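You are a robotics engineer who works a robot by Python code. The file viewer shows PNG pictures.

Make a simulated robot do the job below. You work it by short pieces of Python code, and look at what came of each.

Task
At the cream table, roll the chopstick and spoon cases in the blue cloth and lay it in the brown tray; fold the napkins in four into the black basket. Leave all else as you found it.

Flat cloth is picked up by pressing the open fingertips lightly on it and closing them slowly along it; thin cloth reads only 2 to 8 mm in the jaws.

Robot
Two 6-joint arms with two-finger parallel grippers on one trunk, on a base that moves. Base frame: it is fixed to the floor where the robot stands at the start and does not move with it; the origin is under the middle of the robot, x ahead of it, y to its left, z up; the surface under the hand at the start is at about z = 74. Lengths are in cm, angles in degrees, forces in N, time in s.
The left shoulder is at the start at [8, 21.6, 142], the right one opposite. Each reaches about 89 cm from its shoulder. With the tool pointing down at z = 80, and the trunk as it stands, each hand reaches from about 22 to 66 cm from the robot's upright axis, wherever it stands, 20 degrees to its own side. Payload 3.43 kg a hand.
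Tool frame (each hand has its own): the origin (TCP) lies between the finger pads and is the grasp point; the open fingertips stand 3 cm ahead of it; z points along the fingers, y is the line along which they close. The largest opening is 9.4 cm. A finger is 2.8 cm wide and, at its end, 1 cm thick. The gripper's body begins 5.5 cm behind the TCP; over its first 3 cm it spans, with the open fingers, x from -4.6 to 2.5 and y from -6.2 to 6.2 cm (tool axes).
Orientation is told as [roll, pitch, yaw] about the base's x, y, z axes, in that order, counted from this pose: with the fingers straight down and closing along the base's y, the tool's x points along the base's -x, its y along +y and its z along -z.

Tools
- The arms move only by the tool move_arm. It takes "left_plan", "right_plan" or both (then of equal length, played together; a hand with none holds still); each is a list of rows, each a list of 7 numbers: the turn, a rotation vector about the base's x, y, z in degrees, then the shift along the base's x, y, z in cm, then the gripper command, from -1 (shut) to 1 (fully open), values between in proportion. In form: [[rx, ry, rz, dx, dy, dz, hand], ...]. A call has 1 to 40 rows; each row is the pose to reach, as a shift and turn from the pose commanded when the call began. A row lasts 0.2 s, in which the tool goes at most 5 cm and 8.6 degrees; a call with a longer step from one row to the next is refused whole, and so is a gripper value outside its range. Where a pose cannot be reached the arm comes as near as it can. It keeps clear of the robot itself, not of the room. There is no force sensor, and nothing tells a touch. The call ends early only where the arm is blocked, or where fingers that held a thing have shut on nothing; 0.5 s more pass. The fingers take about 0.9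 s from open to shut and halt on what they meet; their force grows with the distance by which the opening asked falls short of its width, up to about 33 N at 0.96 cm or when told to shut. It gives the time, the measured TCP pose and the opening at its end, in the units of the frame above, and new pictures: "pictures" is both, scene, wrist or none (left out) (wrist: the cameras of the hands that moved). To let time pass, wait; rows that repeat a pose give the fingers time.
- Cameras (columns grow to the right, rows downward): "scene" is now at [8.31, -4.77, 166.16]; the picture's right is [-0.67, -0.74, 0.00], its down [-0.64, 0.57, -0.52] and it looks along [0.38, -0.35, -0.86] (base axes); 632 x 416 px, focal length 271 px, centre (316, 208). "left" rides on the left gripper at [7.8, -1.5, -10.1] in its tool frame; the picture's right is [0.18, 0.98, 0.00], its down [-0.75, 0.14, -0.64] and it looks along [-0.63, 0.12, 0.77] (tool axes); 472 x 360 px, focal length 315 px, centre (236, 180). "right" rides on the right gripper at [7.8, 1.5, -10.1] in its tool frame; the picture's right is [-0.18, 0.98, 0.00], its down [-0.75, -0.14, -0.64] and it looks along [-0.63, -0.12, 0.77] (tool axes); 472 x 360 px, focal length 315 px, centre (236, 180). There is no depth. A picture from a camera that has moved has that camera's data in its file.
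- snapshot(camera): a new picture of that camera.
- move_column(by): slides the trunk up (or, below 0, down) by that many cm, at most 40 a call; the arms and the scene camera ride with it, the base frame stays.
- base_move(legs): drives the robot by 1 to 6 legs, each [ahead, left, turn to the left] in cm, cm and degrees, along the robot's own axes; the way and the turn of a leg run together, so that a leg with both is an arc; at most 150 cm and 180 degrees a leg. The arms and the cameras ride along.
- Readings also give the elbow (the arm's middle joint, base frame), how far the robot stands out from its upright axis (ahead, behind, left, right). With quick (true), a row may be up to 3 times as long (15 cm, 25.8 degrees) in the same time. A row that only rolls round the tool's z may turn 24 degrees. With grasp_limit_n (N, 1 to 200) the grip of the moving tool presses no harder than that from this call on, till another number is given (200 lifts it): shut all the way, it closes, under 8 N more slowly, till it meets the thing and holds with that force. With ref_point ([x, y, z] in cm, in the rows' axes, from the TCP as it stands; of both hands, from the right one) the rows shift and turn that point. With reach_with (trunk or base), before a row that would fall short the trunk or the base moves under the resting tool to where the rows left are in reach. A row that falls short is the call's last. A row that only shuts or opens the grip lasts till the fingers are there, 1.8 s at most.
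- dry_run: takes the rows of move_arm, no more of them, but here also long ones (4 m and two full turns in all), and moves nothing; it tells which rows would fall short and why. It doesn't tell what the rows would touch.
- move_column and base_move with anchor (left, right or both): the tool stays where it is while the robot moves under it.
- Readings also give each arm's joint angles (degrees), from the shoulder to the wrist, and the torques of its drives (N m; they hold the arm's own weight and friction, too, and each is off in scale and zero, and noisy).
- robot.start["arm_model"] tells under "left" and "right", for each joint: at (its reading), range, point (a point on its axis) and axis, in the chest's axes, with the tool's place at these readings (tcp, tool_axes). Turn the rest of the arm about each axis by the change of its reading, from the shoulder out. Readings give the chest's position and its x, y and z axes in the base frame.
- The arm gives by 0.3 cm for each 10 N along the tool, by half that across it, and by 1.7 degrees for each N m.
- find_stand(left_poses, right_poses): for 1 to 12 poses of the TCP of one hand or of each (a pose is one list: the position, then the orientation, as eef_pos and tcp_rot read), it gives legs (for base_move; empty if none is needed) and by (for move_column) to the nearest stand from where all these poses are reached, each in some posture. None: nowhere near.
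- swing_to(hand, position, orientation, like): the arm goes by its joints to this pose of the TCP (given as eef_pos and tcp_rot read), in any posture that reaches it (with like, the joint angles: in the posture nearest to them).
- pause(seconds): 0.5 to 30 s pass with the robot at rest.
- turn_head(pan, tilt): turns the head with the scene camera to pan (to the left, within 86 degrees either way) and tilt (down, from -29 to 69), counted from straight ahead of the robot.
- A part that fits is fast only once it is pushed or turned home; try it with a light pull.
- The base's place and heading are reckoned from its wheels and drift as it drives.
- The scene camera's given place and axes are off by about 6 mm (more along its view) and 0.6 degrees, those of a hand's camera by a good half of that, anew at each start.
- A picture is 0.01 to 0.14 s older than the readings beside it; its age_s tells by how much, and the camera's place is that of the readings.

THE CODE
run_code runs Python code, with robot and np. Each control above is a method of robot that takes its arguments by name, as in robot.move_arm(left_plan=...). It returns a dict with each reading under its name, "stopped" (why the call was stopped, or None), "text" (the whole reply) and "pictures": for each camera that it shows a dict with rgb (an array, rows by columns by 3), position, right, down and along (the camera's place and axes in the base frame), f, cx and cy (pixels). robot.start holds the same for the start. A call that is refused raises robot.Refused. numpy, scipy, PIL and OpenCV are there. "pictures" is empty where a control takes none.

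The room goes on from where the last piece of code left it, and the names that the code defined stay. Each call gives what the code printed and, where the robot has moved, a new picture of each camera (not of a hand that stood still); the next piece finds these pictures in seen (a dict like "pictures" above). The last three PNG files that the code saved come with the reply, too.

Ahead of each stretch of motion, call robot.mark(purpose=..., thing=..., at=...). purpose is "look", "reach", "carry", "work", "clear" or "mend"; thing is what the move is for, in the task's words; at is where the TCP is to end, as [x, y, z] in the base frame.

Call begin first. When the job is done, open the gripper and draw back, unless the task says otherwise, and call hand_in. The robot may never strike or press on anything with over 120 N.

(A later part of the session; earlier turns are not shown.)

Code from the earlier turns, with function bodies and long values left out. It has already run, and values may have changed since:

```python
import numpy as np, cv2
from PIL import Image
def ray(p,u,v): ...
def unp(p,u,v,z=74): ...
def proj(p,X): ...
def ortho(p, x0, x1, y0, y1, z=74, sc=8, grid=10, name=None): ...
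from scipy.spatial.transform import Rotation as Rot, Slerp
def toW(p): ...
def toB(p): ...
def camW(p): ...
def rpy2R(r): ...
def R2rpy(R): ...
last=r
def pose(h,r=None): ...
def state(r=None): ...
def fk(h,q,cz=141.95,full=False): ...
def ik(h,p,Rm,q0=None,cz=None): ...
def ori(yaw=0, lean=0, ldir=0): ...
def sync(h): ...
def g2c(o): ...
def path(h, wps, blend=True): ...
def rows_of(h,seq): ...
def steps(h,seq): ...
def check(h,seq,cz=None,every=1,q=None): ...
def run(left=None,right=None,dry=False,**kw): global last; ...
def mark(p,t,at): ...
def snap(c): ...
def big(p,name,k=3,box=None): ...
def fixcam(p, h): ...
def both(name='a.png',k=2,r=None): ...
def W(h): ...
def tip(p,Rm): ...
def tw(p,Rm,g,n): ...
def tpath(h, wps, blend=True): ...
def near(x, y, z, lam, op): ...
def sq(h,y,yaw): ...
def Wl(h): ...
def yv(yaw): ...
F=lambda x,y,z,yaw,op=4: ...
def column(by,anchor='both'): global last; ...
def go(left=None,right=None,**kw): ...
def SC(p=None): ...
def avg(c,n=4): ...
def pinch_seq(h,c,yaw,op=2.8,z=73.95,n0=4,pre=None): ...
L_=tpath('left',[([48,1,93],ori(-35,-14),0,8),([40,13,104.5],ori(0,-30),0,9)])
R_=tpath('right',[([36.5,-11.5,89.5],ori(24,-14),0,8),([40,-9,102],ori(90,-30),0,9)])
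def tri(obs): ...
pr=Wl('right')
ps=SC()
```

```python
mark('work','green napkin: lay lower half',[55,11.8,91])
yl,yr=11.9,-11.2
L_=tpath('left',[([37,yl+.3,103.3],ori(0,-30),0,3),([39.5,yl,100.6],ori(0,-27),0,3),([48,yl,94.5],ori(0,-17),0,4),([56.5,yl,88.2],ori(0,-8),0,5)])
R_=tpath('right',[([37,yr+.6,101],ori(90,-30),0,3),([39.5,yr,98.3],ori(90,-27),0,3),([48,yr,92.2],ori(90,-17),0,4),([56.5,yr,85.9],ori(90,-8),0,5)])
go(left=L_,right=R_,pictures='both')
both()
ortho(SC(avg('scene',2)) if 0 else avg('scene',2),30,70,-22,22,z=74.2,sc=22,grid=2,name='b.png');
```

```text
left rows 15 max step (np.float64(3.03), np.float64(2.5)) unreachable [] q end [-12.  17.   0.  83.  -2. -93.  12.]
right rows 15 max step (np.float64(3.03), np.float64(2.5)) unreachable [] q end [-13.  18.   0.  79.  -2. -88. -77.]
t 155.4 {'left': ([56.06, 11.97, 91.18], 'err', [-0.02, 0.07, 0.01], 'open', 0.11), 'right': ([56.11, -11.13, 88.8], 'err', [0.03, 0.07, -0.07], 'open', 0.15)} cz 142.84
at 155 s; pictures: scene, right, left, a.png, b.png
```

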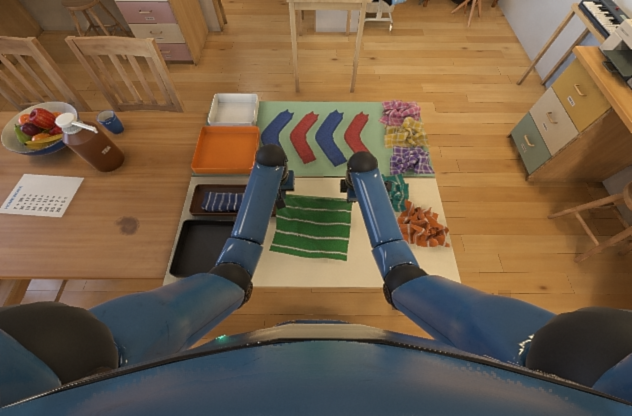

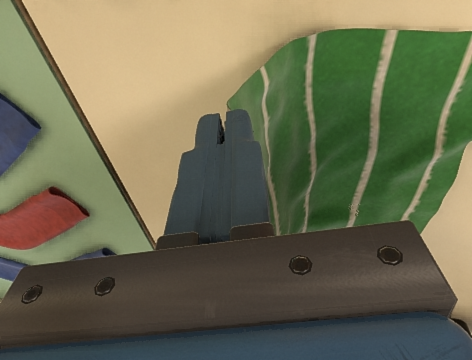

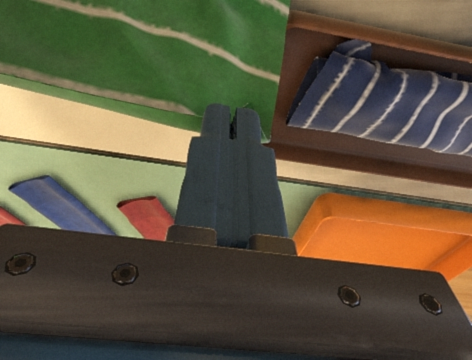

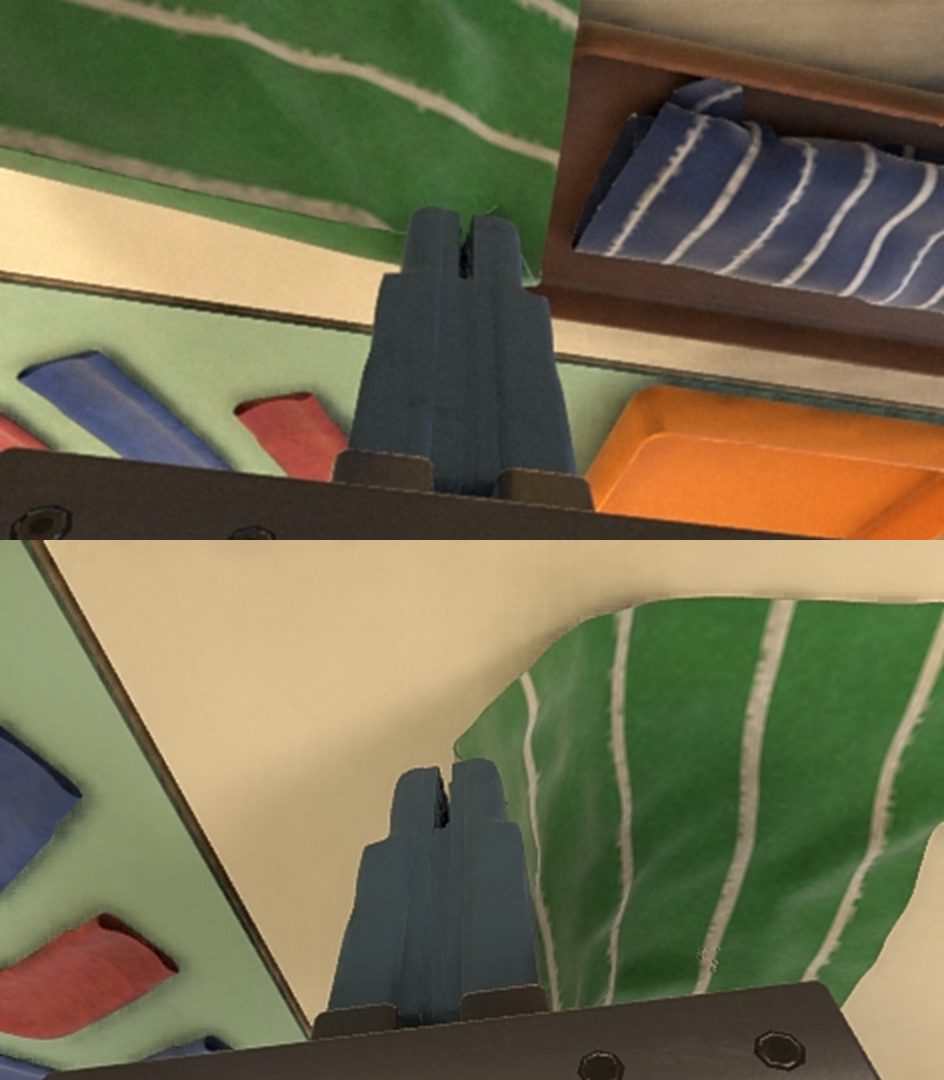

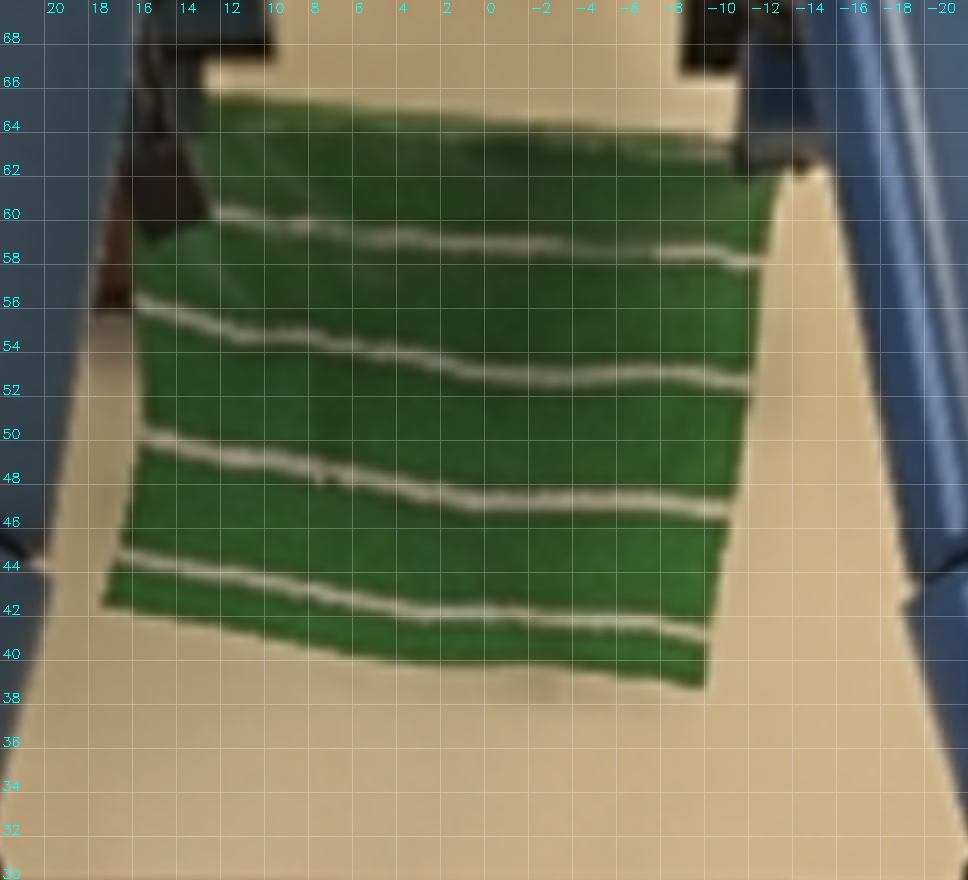

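```python
mark('work','green napkin: first fold',[42.6,13.8,78.3])
L_=tpath('left',[([50.3,12.9,85],ori(-4,-3),0,4),([44.8,13.6,79.3],ori(-7,0),0,4),([42.7,13.8,75.5],ori(-7.7,0),0,3)])
R_=tpath('right',[([49.5,-10.7,82.8],ori(86,-3),0,4),([44.3,-10.2,78.4],ori(83,0),0,4),([42.45,-10.05,75.5],ori(82.3,0),0,3)])
go(left=L_,right=R_,pictures='both')
both()
pl,pr=Wl('left'),Wl('right')
a=ortho(pl,34,54,2,22,z=74.3,sc=30,grid=1);b=ortho(pr,34,54,-18,2,z=74.3,sc=30,grid=1)
Image.fromarray(np.hstack([a,b])).save('b.png')
ortho(avg('scene',2),30,62,-22,22,z=74.2,sc=22,grid=2,name='c.png');
```

```text
left rows 11 max step (np.float64(2.1), np.float64(1.6)) unreachable [] q end [-13.   1.   0.  81.  -0. -83.   5.]
right rows 11 max step (np.float64(1.97), np.float64(1.6)) unreachable [] q end [-18.   3.   0.  80.   0. -82. -64.]
t 158.0 {'left': ([42.59, 13.74, 78.56], 'err', [-0.11, -0.06, 0.06], 'open', 0.11), 'right': ([42.41, -9.95, 78.47], 'err', [-0.04, 0.1, -0.03], 'open', 0.15)} cz 142.85
at 158 s; pictures: scene, right, left, a.png, b.png, c.png
```

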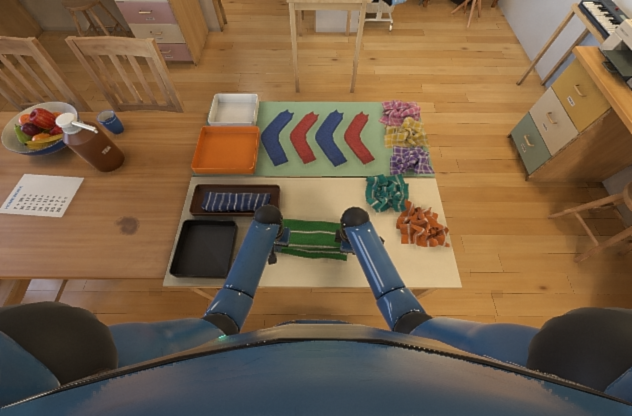

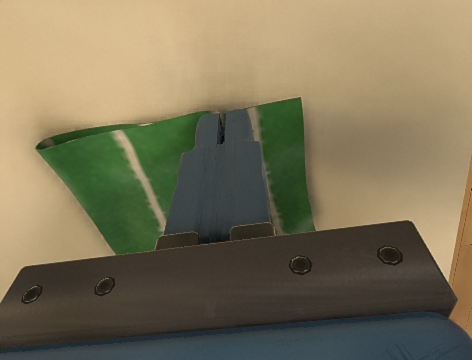

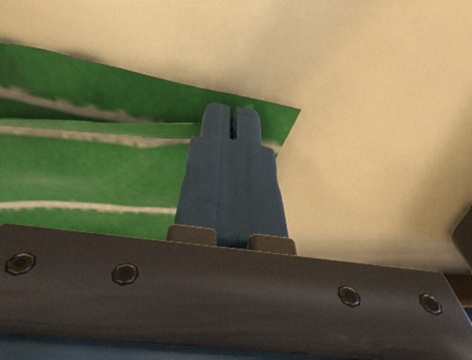

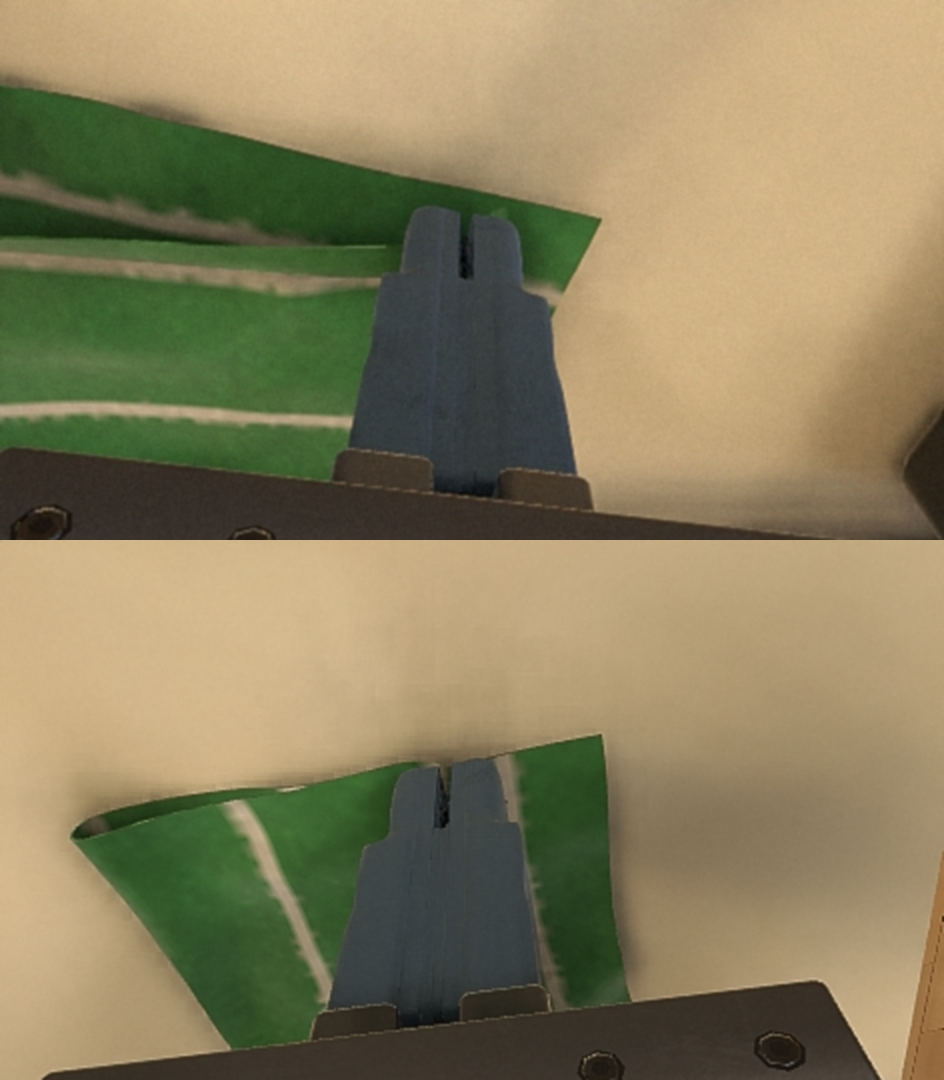

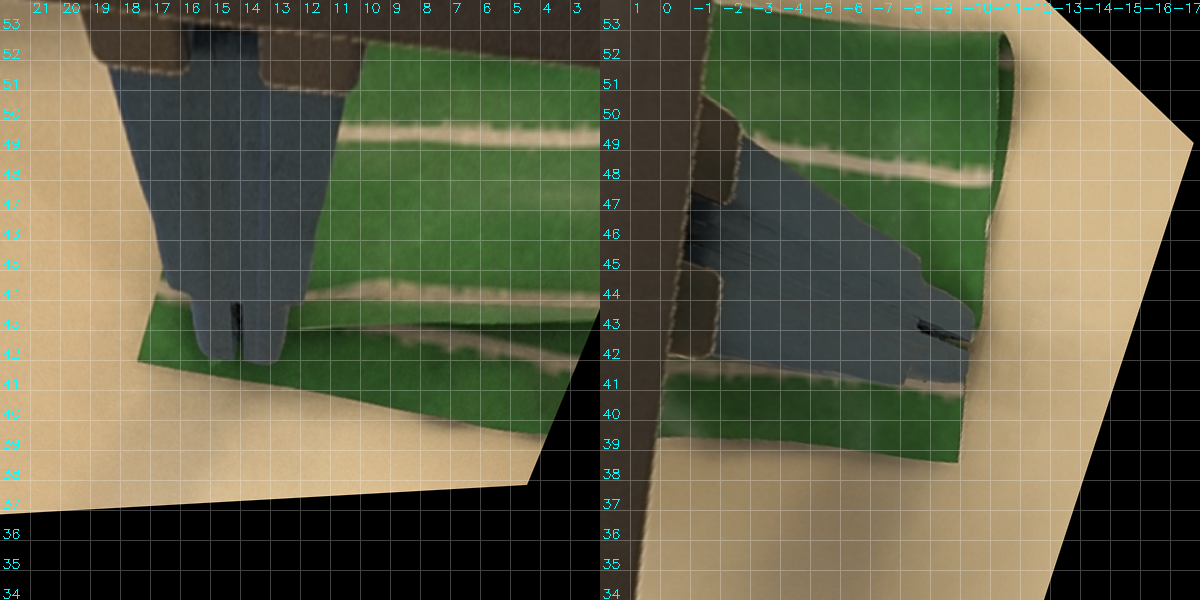

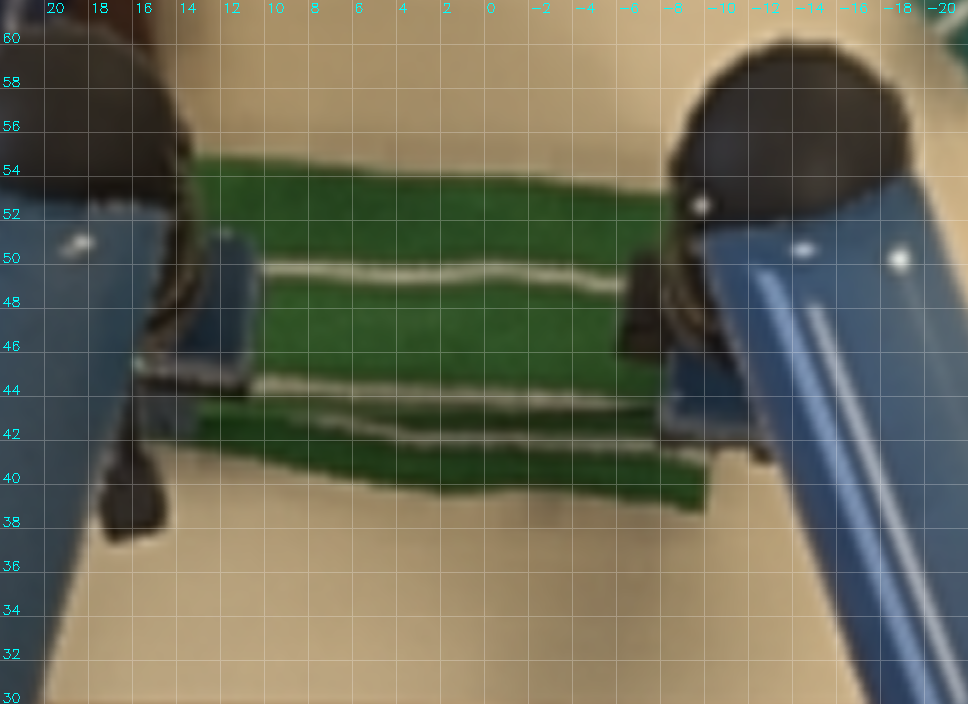

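```python
sync('left');sync('right')
mark('work','green napkin: set the corners down',[41,-9.9,77.1])
R_=tpath('right',[([41.8,-10.0,75.1],None,0,2),([42.4,-10.1,74.08],None,0,3)])
L_=tpath('left',[([42.3,14.0,75.4],ori(-7.7,8),0,5)])
p=R_[-1][0];Rm=R_[-1][1]
R_+=[(p+np.array([-1.45,.15,0])*k/6,Rm,3.1*k/6) for k in range(1,7)]
go(left=L_,right=R_,pictures='both')
both()
pl,pr=Wl('left'),Wl('right')
ortho(avg('scene',2),30,62,-22,22,z=74.2,sc=22,grid=2,name='c.png');
```

```text
left rows 5 max step (np.float64(0.07), np.float64(1.6)) unreachable [] q end [-11.   6.   0.  75.   2. -89.   4.]
right rows 11 max step (np.float64(0.56), np.float64(0.0)) unreachable [] q end [-19.   1.   0.  79.  -0. -80. -63.]
t 160.5 {'left': ([42.73, 14.08, 78.38], 'err', [0.02, 0.08, 0.01], 'open', 0.11), 'right': ([41.0, -10.05, 77.19], 'err', [0.06, -0.1, 0.11], 'open', 3.12)} cz 142.85
at 161 s; pictures: scene, right, left, a.png, c.png
```

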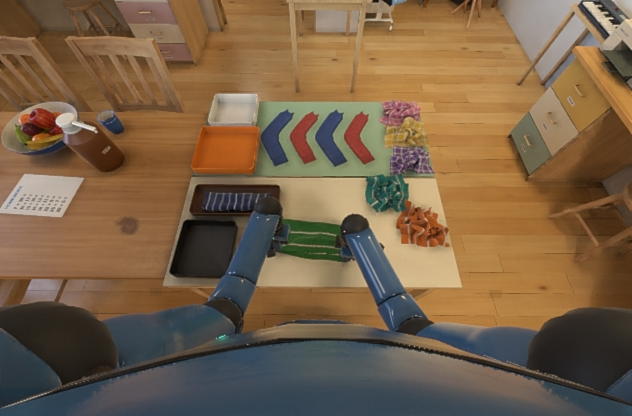

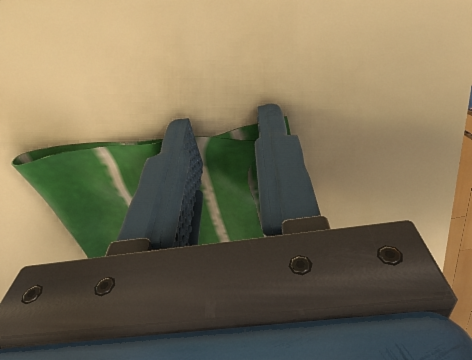

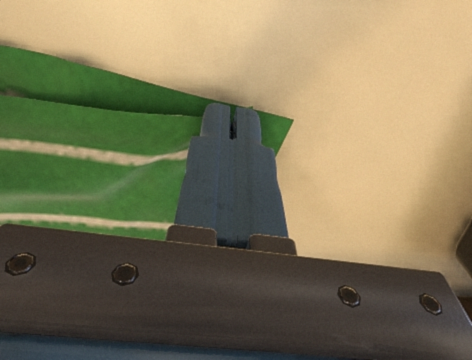

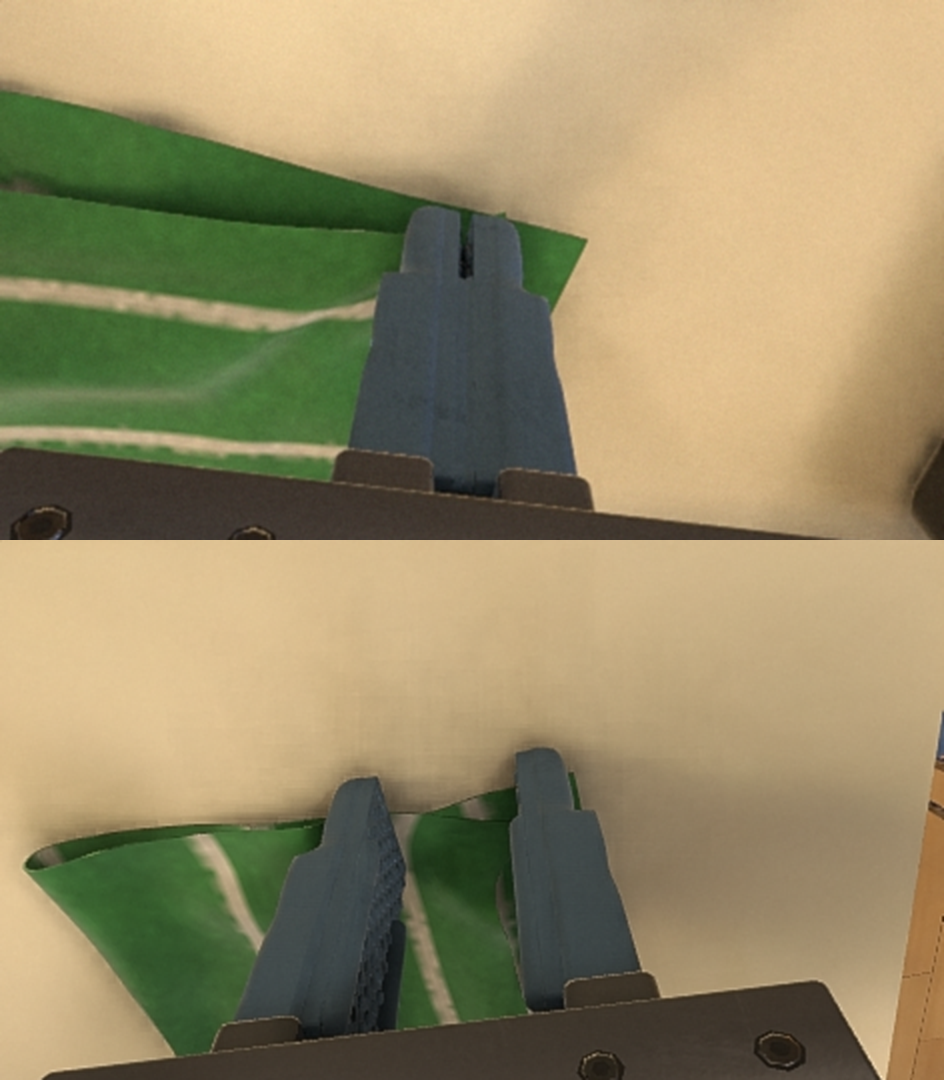

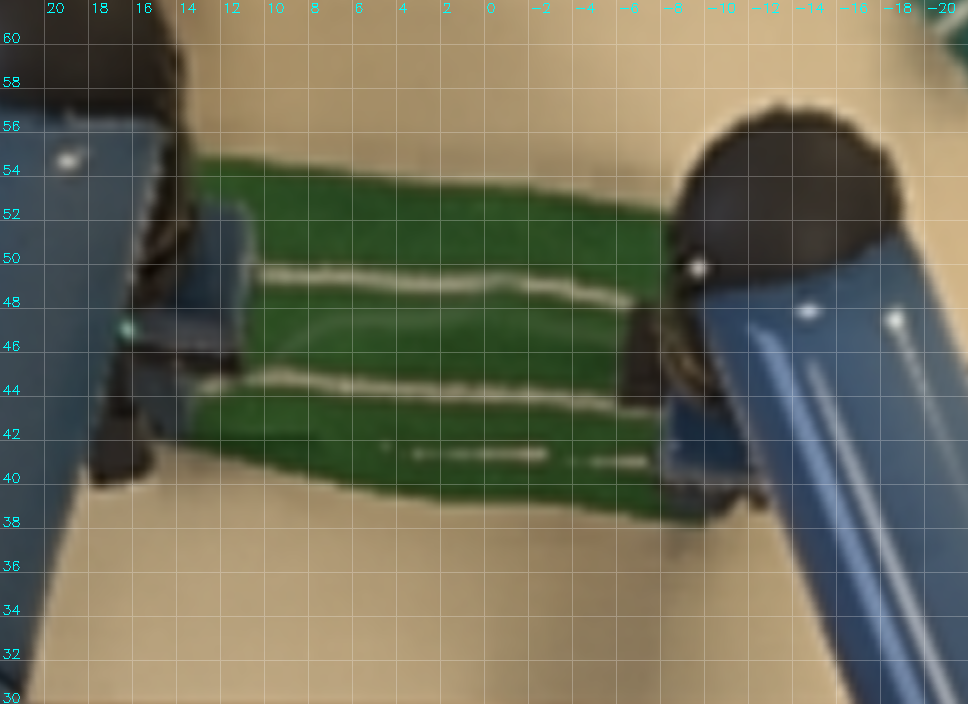

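```python
mark('work','green napkin: set the corners down',[42,15.3,77.1])
L_=tpath('left',[([41.75,14.15,75.0],ori(-7.7,3),0,2),([41.8,13.95,74.1],ori(-7.7,0),0,2)])
p=L_[-1][0];Rm=L_[-1][1]
L_+=[(p+np.array([.15,1.35,0])*k/6,Rm,2.9*k/6) for k in range(1,7)]
go(left=L_,pictures='wrist')
both()
mark('clear','green napkin',[45,19,88])
L_=tpath('left',[([42,15.4,76.5],None,2.9,2),([43,19,85],None,3,4)])
R_=tpath('right',[([40.9,-10.1,76.5],None,3.1,2),([42,-14,85],None,3,4)])
go(left=L_,right=R_,pictures='both')
pl,pr=Wl('left'),Wl('right')
a=ortho(pl,34,60,-2,22,z=74.3,sc=28,grid=2);b=ortho(pr,34,60,-16,8,z=74.3,sc=28,grid=2)
Image.fromarray(np.hstack([a,b])).save('b.png')
ortho(avg('scene',3),30,62,-22,22,z=74.3,sc=22,grid=2,name='c.png');
```

```text
left rows 10 max step (np.float64(0.54), np.float64(2.5)) unreachable [] q end [-10.   0.   0.  80.  -0. -80.   3.]
t 162.8 {'left': ([42.01, 15.35, 77.18], 'err', [0.06, 0.05, 0.08], 'open', 2.93)} cz 142.85
left rows 6 max step (np.float64(2.96), np.float64(0.0)) unreachable [] q end [  -4.   -1.    0.  101.   -0. -100.   -4.]
right rows 6 max step (np.float64(3.01), np.float64(0.0)) unreachable [] q end [ -13.   -1.    0.  101.   -0. -100.  -70.]
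t 164.5 {'left': ([42.95, 19.13, 88.01], 'err', [-0.05, 0.13, 0.01], 'open', 2.93), 'right': ([42.04, -14.1, 88.03], 'err', [0.05, -0.1, 0.03], 'open', 3.12)} cz 142.84
at 164 s; pictures: scene, right, left, a.png, b.png, c.png
```

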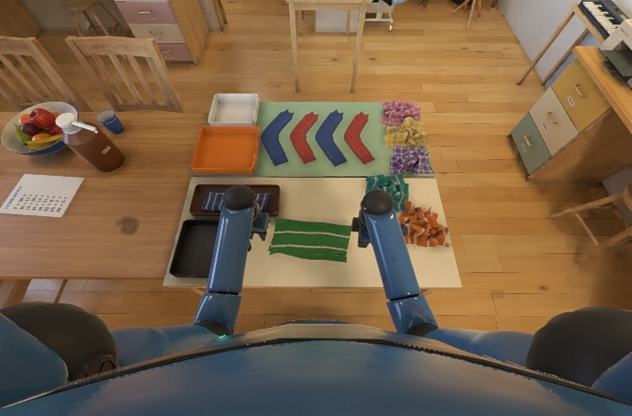

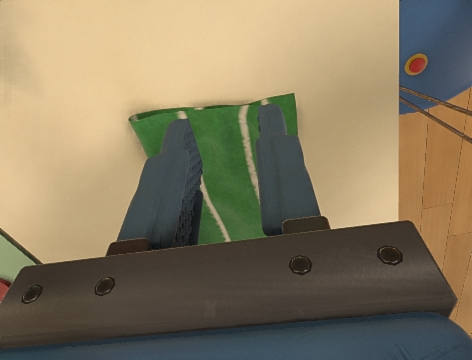

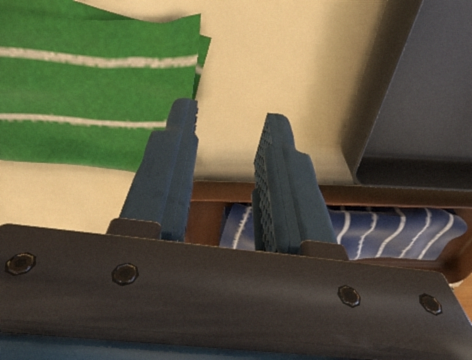

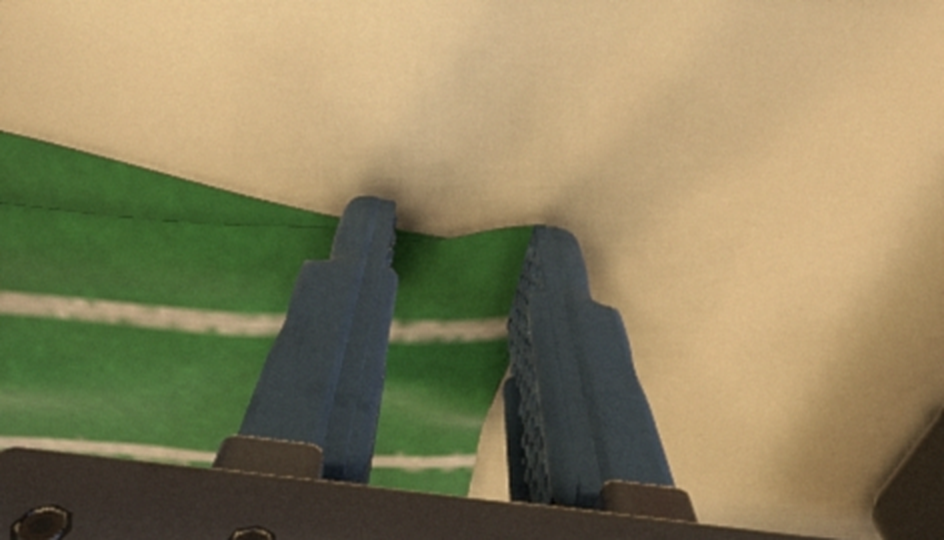

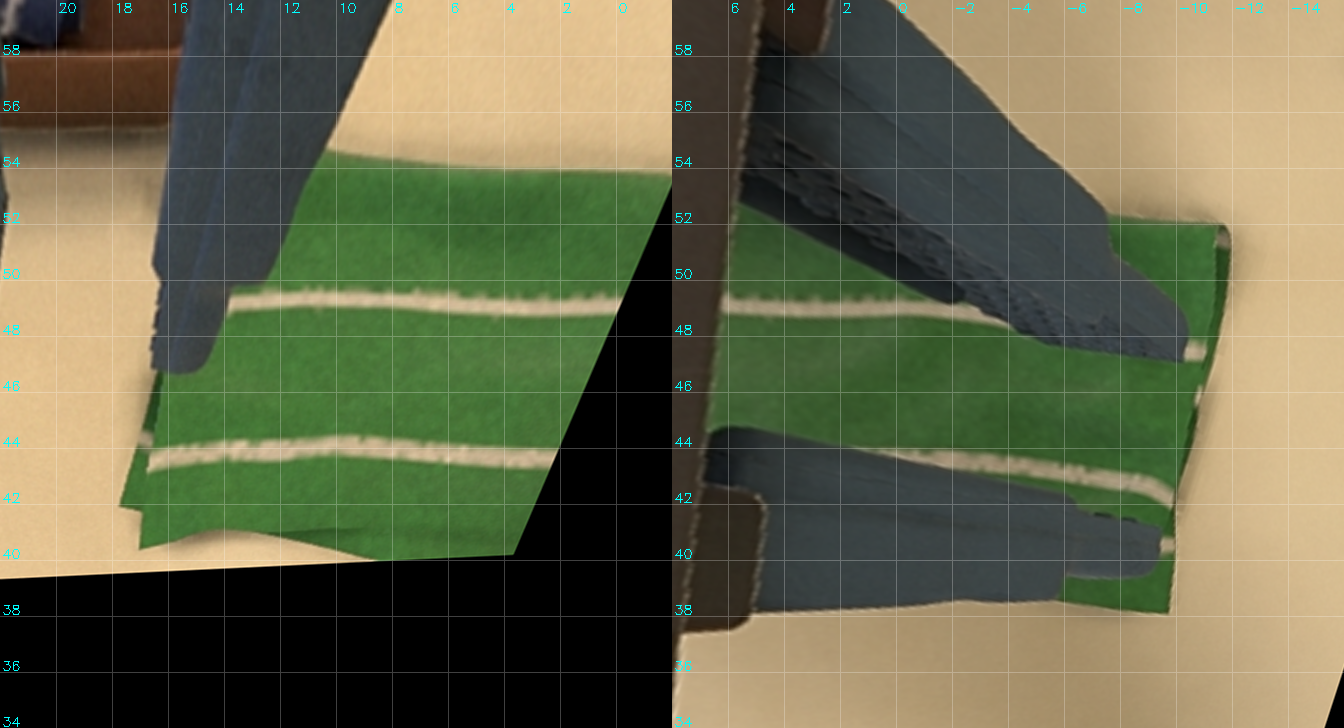

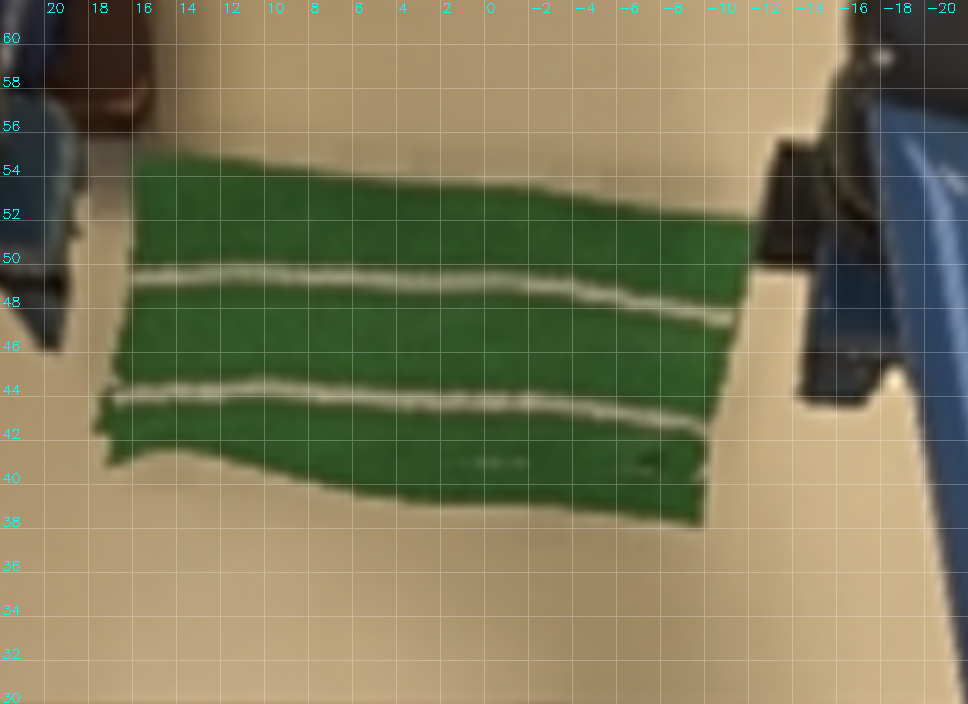

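```python
def segd(a,b,c,d):
    t=np.linspace(0,1,25)[:,None]
    A=a+t*(b-a);C=c+t*(d-c)
    return np.min(np.linalg.norm(A[:,None]-C[None],axis=2))
def clear2(pl_,Rl,pr_,Rr,cz,ql=None,qr=None):
    ql,el=ik('left',pl_,Rl,ql,cz);qr,er=ik('right',pr_,Rr,qr,cz)
    def caps(h,q):
        p,Rm,pts=fk(h,q,cz,True)
        cam=p+Rm@np.array([7.8,0,-10.1]); b=p+Rm@np.array([-1,0,-8])
        return [(pts[3],pts[5],4.6),(pts[5],p-Rm[:,2]*12,4.3),(b-Rm[:,1]*3,b+Rm[:,1]*3,3.7),(cam,cam,2.2),(pts[1],pts[3],6)]
    d=min(segd(a,b,c,e)-r1-r2 for a,b,r1 in caps('left',ql) for c,e,r2 in caps('right',qr))
    return ql,el,qr,er,d
def check2(L_,R_,cz=None,ql=None,qr=None):
    cz=cz or last['chest position'][2]; out=[]
    for (a,Ra,_),(b,Rb,_) in zip(L_,R_):
        ql,el,qr,er,d=clear2(a,Ra,b,Rb,cz,ql,qr); out.append((el,er,d))
    out=np.array(out)
    print('cz',cz,'ik left',np.round(out[:,0].max(),2),int(out[:,0].argmax()),'right',np.round(out[:,1].max(),2),int(out[:,1].argmax()),'min clearance',np.round(out[:,2].min(),1),int(out[:,2].argmin()),'ql',np.round(ql),'qr',np.round(qr))
    return ql,qr
def pair(c,az,s,splay,lean,g):
    # two hands on one pleat: c its middle, az the direction from the left to the right hand, s the tips' distance,
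    # splay: each leans outward; lean: both lean across the pleat, toward az-90 (the robot's side when az=-90)
    u=np.array([np.cos(np.radians(az)),np.sin(np.radians(az)),0])
    X=Rot.from_rotvec(u*np.radians(lean)).as_matrix()
    Rl=X@ori(az,splay,az+180);Rr=X@ori(az+180,splay,az)
    c=np.array(c,float)
    return (tip(c-u*s/2,Rl),Rl,g),(tip(c+u*s/2,Rr),Rr,g)
def pairpath(keys):
    # keys: (c,az,s,splay,lean,g,n); the first is the start
    from scipy.interpolate import PchipInterpolator
    T=np.cumsum([0]+[k[6] for k in keys[1:]])
    V=PchipInterpolator(T,np.array([[*k[0],*k[1:6]] for k in keys]))(np.arange(1,T[-1]+1))
    o=[pair(v[:3],*v[3:]) for v in V]
    return [a for a,b in o],[b for a,b in o]
a,b=pair([47.2,2.9,74.15],-7.6,9.8,11,0,3.4)
print(a[1][:,2],b[1][:,2],pair([40,39,80],-90,9.8,11,30,0)[0][1][:,2])
for cz in (142.8,138,136,134):
    check2([a],[b],cz,[-20,0,0,90,0,-80,20],[-26,30,0,50,0,-80,-140])
    keys=[([47.2,2.9,74.15],-7.6,9.8,11,0,0,0),([47,4,81],-14,9.8,11,0,0,4),([46,12,91],-50,9.8,11,12,0,6),([47,30,94],-85,9.8,11,22,0,7),([48.5,38.7,90.5],-90,9.8,11,22,0,4),([42,38.7,82],-90,9.8,11,26,0,5),([36.7,38.7,76.3],-90,9.8,11,30,0,5)]
    check2(*pairpath(keys),cz,[-20,0,0,90,0,-80,20],[-26,30,0,50,0,-80,-140])
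```

```text
[ 0.18913284 -0.02523571 -0.98162718] [-0.18913284  0.02523571 -0.98162718] [ 0.49081359 -0.190809   -0.85011408]
cz 142.8 ik left 0.0 0 right 1.83 0 min clearance 3.4 0 ql [-30.   1.   0.  79.  -4. -69.  24.] qr [ -26.   44.    0.   12.    7.  -64. -150.]
cz 142.8 ik left 0.0 12 right 2.48 30 min clearance 2.7 30 ql [  57.   -4.    0.   82.   32.  -74. -158.] qr [-71.  43.   0.  12. -38. -39.   4.]
cz 138 ik left 0.0 0 right 0.0 0 min clearance 3.4 0 ql [-30.  -1.   0.  90.  -4. -78.  23.] qr [ -26.   38.    0.   31.    6.  -79. -149.]
cz 138 ik left 0.0 13 right 0.0 26 min clearance 1.3 30 ql [  57.   -6.    0.   93.   31.  -81. -153.] qr [-71.  41.   0.  25. -33. -49.  -3.]
cz 136 ik left 0.0 0 right 0.0 0 min clearance 2.5 0 ql [-30.  -1.   0.  94.  -4. -82.  23.] qr [ -26.   35.    0.   41.    6.  -85. -148.]
cz 136 ik left 0.0 0 right 0.0 30 min clearance 1.1 30 ql [  57.   -6.    0.   97.   31.  -84. -151.] qr [-71.  36.   0.  37. -29. -55.  -9.]
cz 134 ik left 0.0 0 right 0.0 0 min clearance 1.9 0 ql [-30.  -2.   0.  97.  -4. -86.  23.] qr [ -26.   33.    0.   48.    6.  -90. -147.]
cz 134 ik left 0.0 13 right 0.0 0 min clearance 1.0 30 ql [  57.   -6.    0.  101.   31.  -88. -149.] qr [-71.  34.   0.  45. -28. -60. -12.]
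at 164 s; pictures: none, as the robot has not moved
```

```python
mark('reach','green napkin middle line',[41.7,3.6,77.1])
column(-5.8,anchor=None)
C2,AZ=np.array([47.2,2.9]),-7.8
a,b=pair([*C2,78],AZ,10.2,11,0,3.4)
L_=path('left',[(a[0]+[0,5,2],ori(-7.7,6,180),3.4,7),(a[0],a[1],3.4,6)])
R_=path('right',[(b[0]+[-1,-6,2.5],ori(130,6,-8),3.4,7),(b[0],b[1],3.4,6)])
check2(L_,R_)
run(left=L_,right=R_,dry=True)
```

```text
column [8.41, -31.9, 137.11] None [array([-0.01,  0.11, -5.74]), array([ 0.08, -0.1 , -5.72])]
cz 137.11 ik left 0.0 5 right 0.0 11 min clearance 2.0 12 ql [-30.  -2.   0.  99.  -4. -87.  22.] qr [ -25.   33.    0.   49.    6.  -92. -147.]
every row is in reach
at 166 s; pictures: scene, right, left
```

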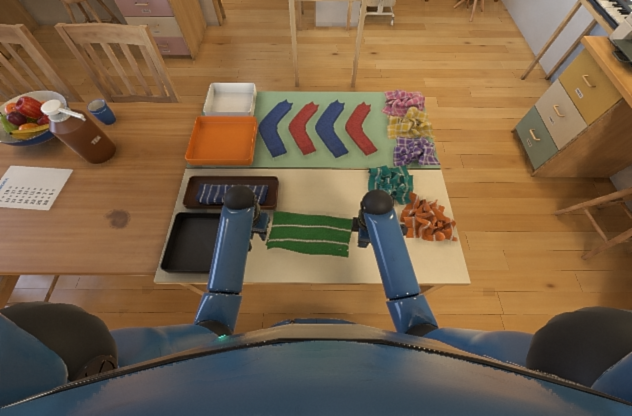

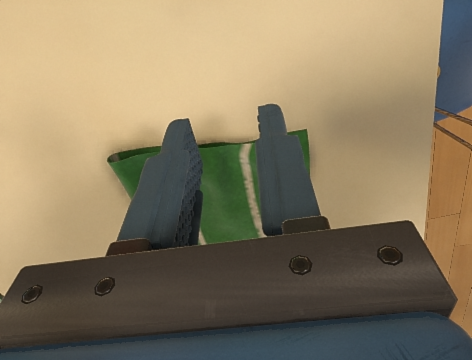

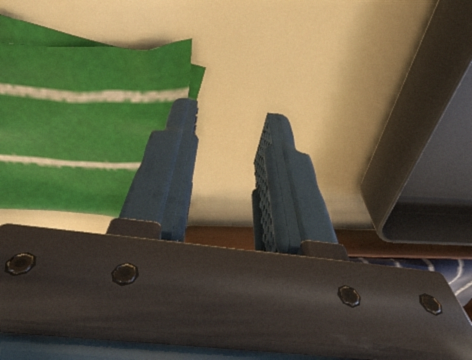

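```python
run(left=L_,right=R_,pictures='both')
pl,pr=Wl('left'),Wl('right')
both()
a_=ortho(pl,34,60,-14,20,z=74.3,sc=24,grid=2);b_=ortho(pr,34,60,-14,20,z=74.3,sc=24,grid=2)
Image.fromarray(np.hstack([a_,b_])).save('b.png')
```

```text
t 169.0 {'left': ([41.65, 3.67, 80.9], 'err', [0.07, 0.0, -0.04], 'open', 3.23), 'right': ([52.75, 2.18, 80.88], 'err', [-0.07, 0.05, -0.06], 'open', 3.42)} cz 137.12
at 169 s; pictures: scene, right, left, a.png, b.png
```

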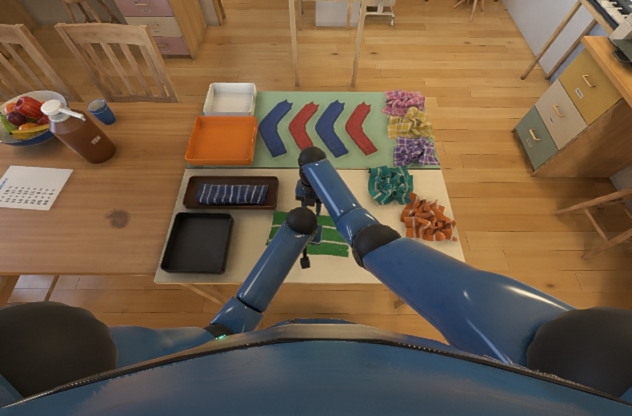

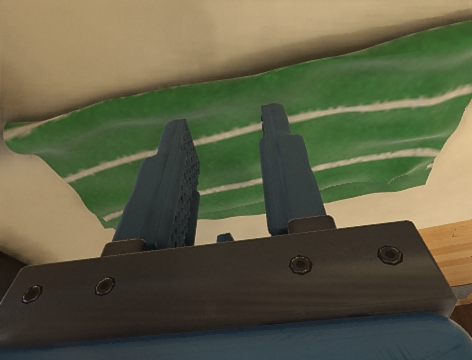

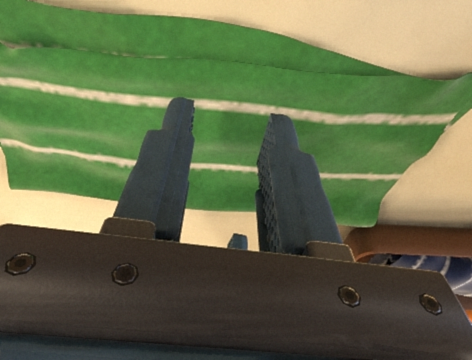

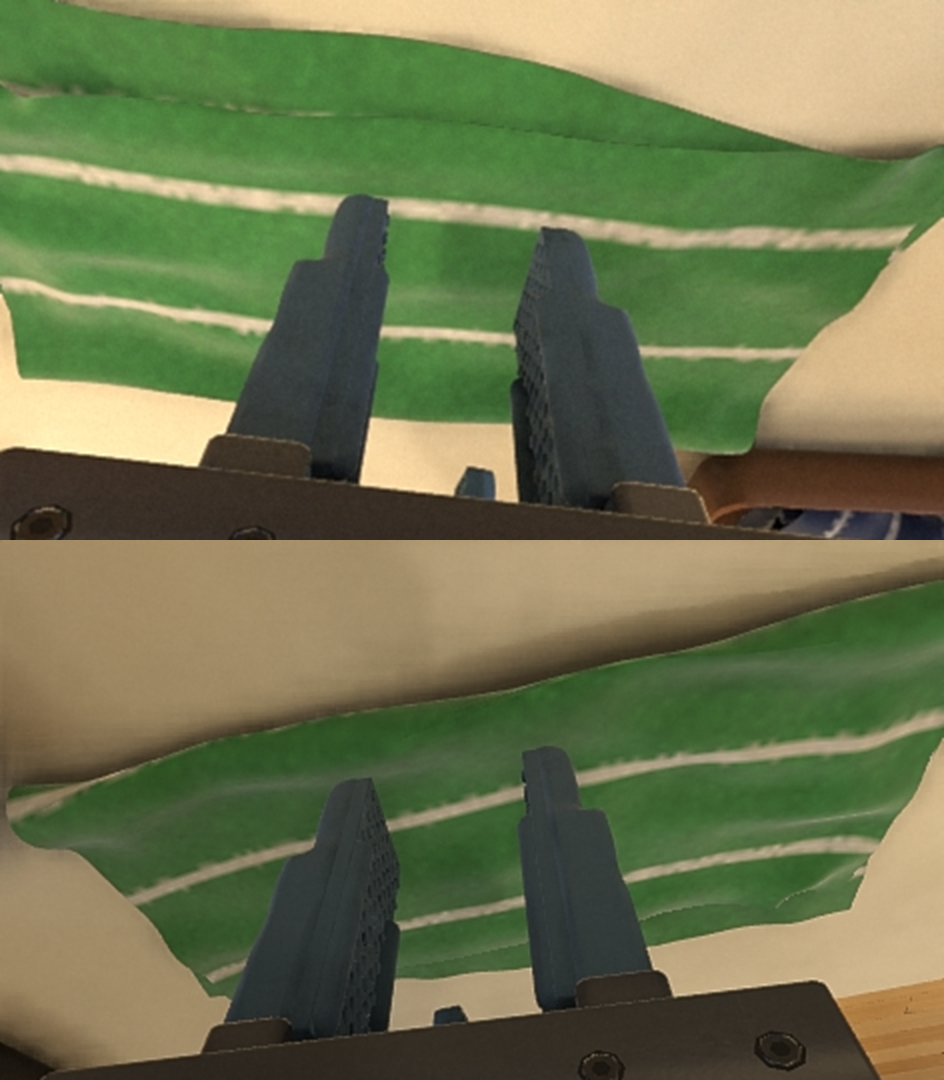

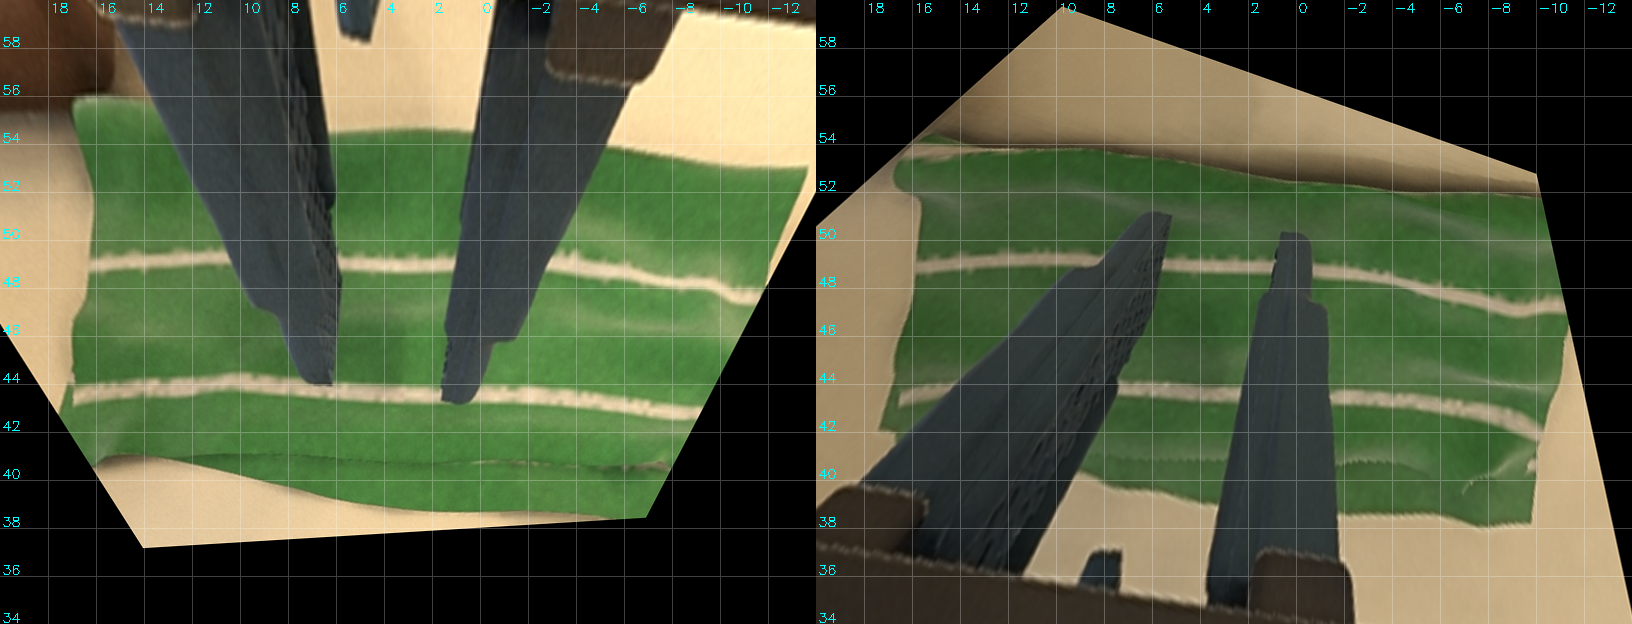

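```python
big(avg('right',3),'c.png',8,(340,130,472,220))
sync('left');sync('right')
mark('work','green napkin: pinch middle line',[41.7,3.6,77.1])
keys=[([*C2,78],AZ,10.2,11,0,3.4,0),([*C2,75.3],AZ,10.0,11,0,3.5,3),([*C2,74.12],AZ,10.0,11,0,3.5,2)]
L_,R_=pairpath(keys)
for k in range(1,9):
    a,b=pair([*C2,74.12-.003*k],AZ,10.0,11,0,3.5*(1-k/8));L_.append(a);R_.append(b)
run(left=L_,right=R_,pictures='both')
print(last['left_joint torques'],last['right_joint torques'])
both()
```

```text
t 174.3 {'left': ([41.69, 3.59, 77.36], 'err', [0.01, -0.07, 0.32], 'open', 0.19), 'right': ([52.77, 2.12, 77.29], 'err', [0.05, -0.03, 0.25], 'open', 0.23)} cz 137.12
[0.75, 5.29, -0.5, 4.74, 0.16, -0.15, 0.19] [-0.16, 13.97, 0.46, 7.0, 0.32, 0.18, -0.12]
at 174 s; pictures: scene, right, left, c.png, a.png
```

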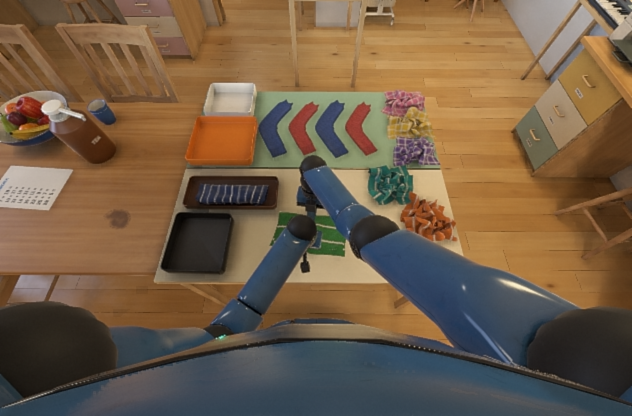

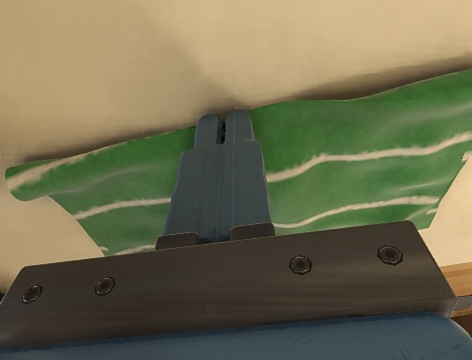

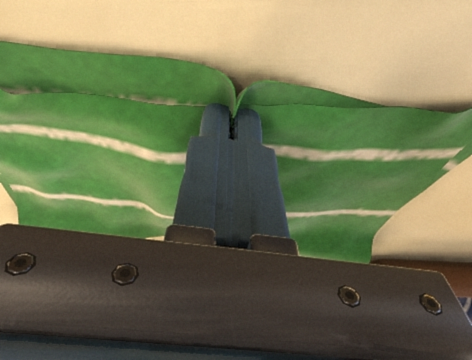

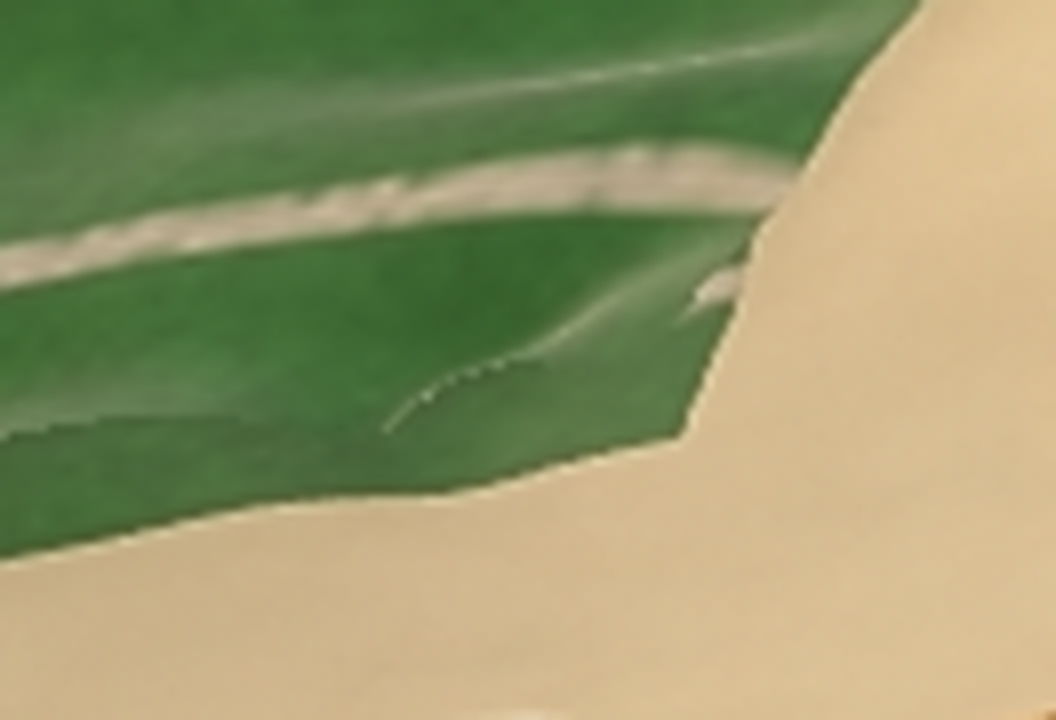

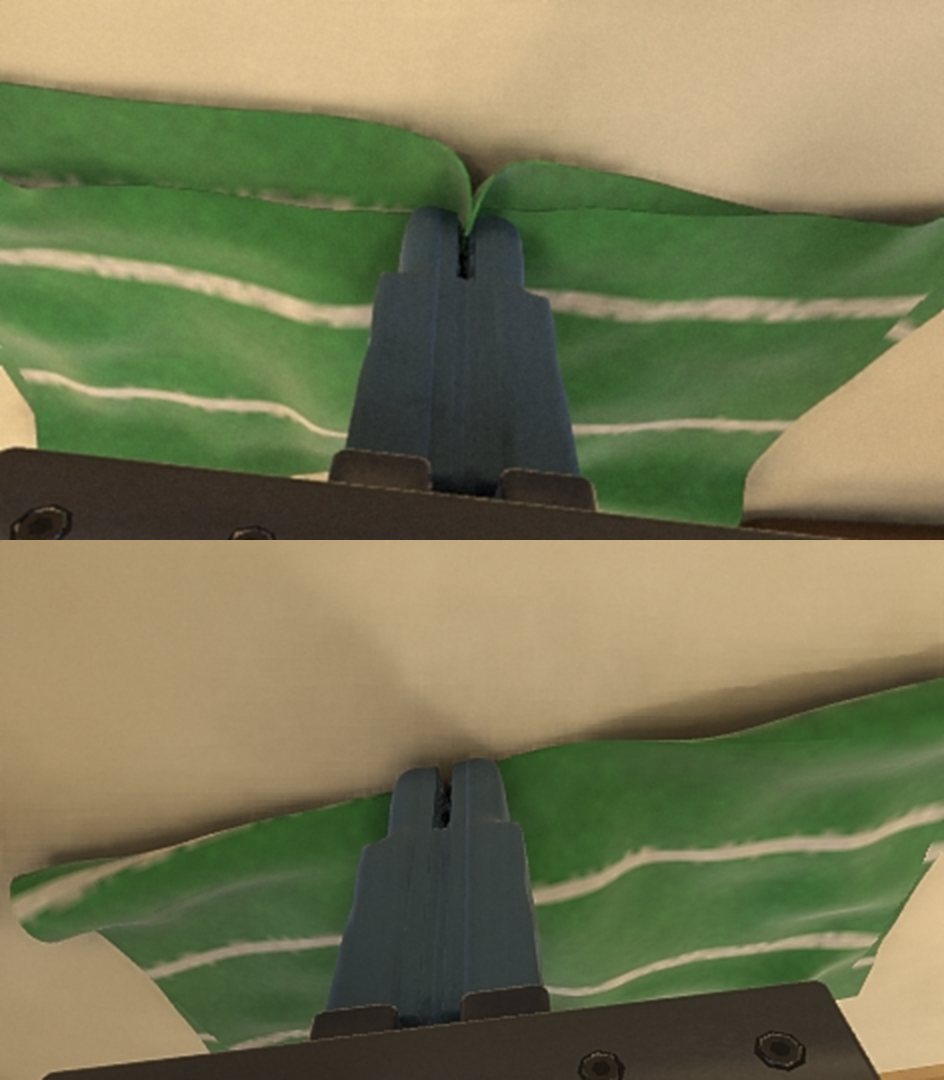

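```python
ortho(SC(),26,58,24,54,z=78.6,sc=26,grid=2,name='c.png')
mark('carry','green napkin',[47,44,96])
keys=[([*C2,74.1],AZ,10.0,11,0,0,0),([47.2,3.2,80],-10,10.0,11,0,0,3),([46.5,9,89],-35,10.0,11,10,0,5),([47,25,93.5],-75,10.0,11,20,0,7),([48.5,38.7,93],-90,10.0,11,22,0,5)]
L_,R_=pairpath(keys)
check2(L_,R_);print(steps('left',L_),steps('right',R_))
d=run(left=L_,right=R_,dry=True)
```

```text
cz 137.12 ik left 0.0 12 right 0.0 18 min clearance 2.1 2 ql [  40.   13.    0.  105.   24. -107. -123.] qr [-58.  44.   0.  53. -12. -77. -34.]
(np.float64(3.01), np.float64(6.8)) (np.float64(2.95), np.float64(6.8))
right hand would fall short: row 20 (row 20: the arm would meet the robot's body; short by 1.8 cm and 1.0 degrees; no clear posture reaches the last pose from here; it does with the base 0.0 cm ahead and 10.0 to the left; it does with the tool turned by [11.0, 8.0, 6.0] degrees about the base axes; with reach_with the robot looks for a place from which the rows are in reach)
at 174 s; pictures: scene, c.png
```

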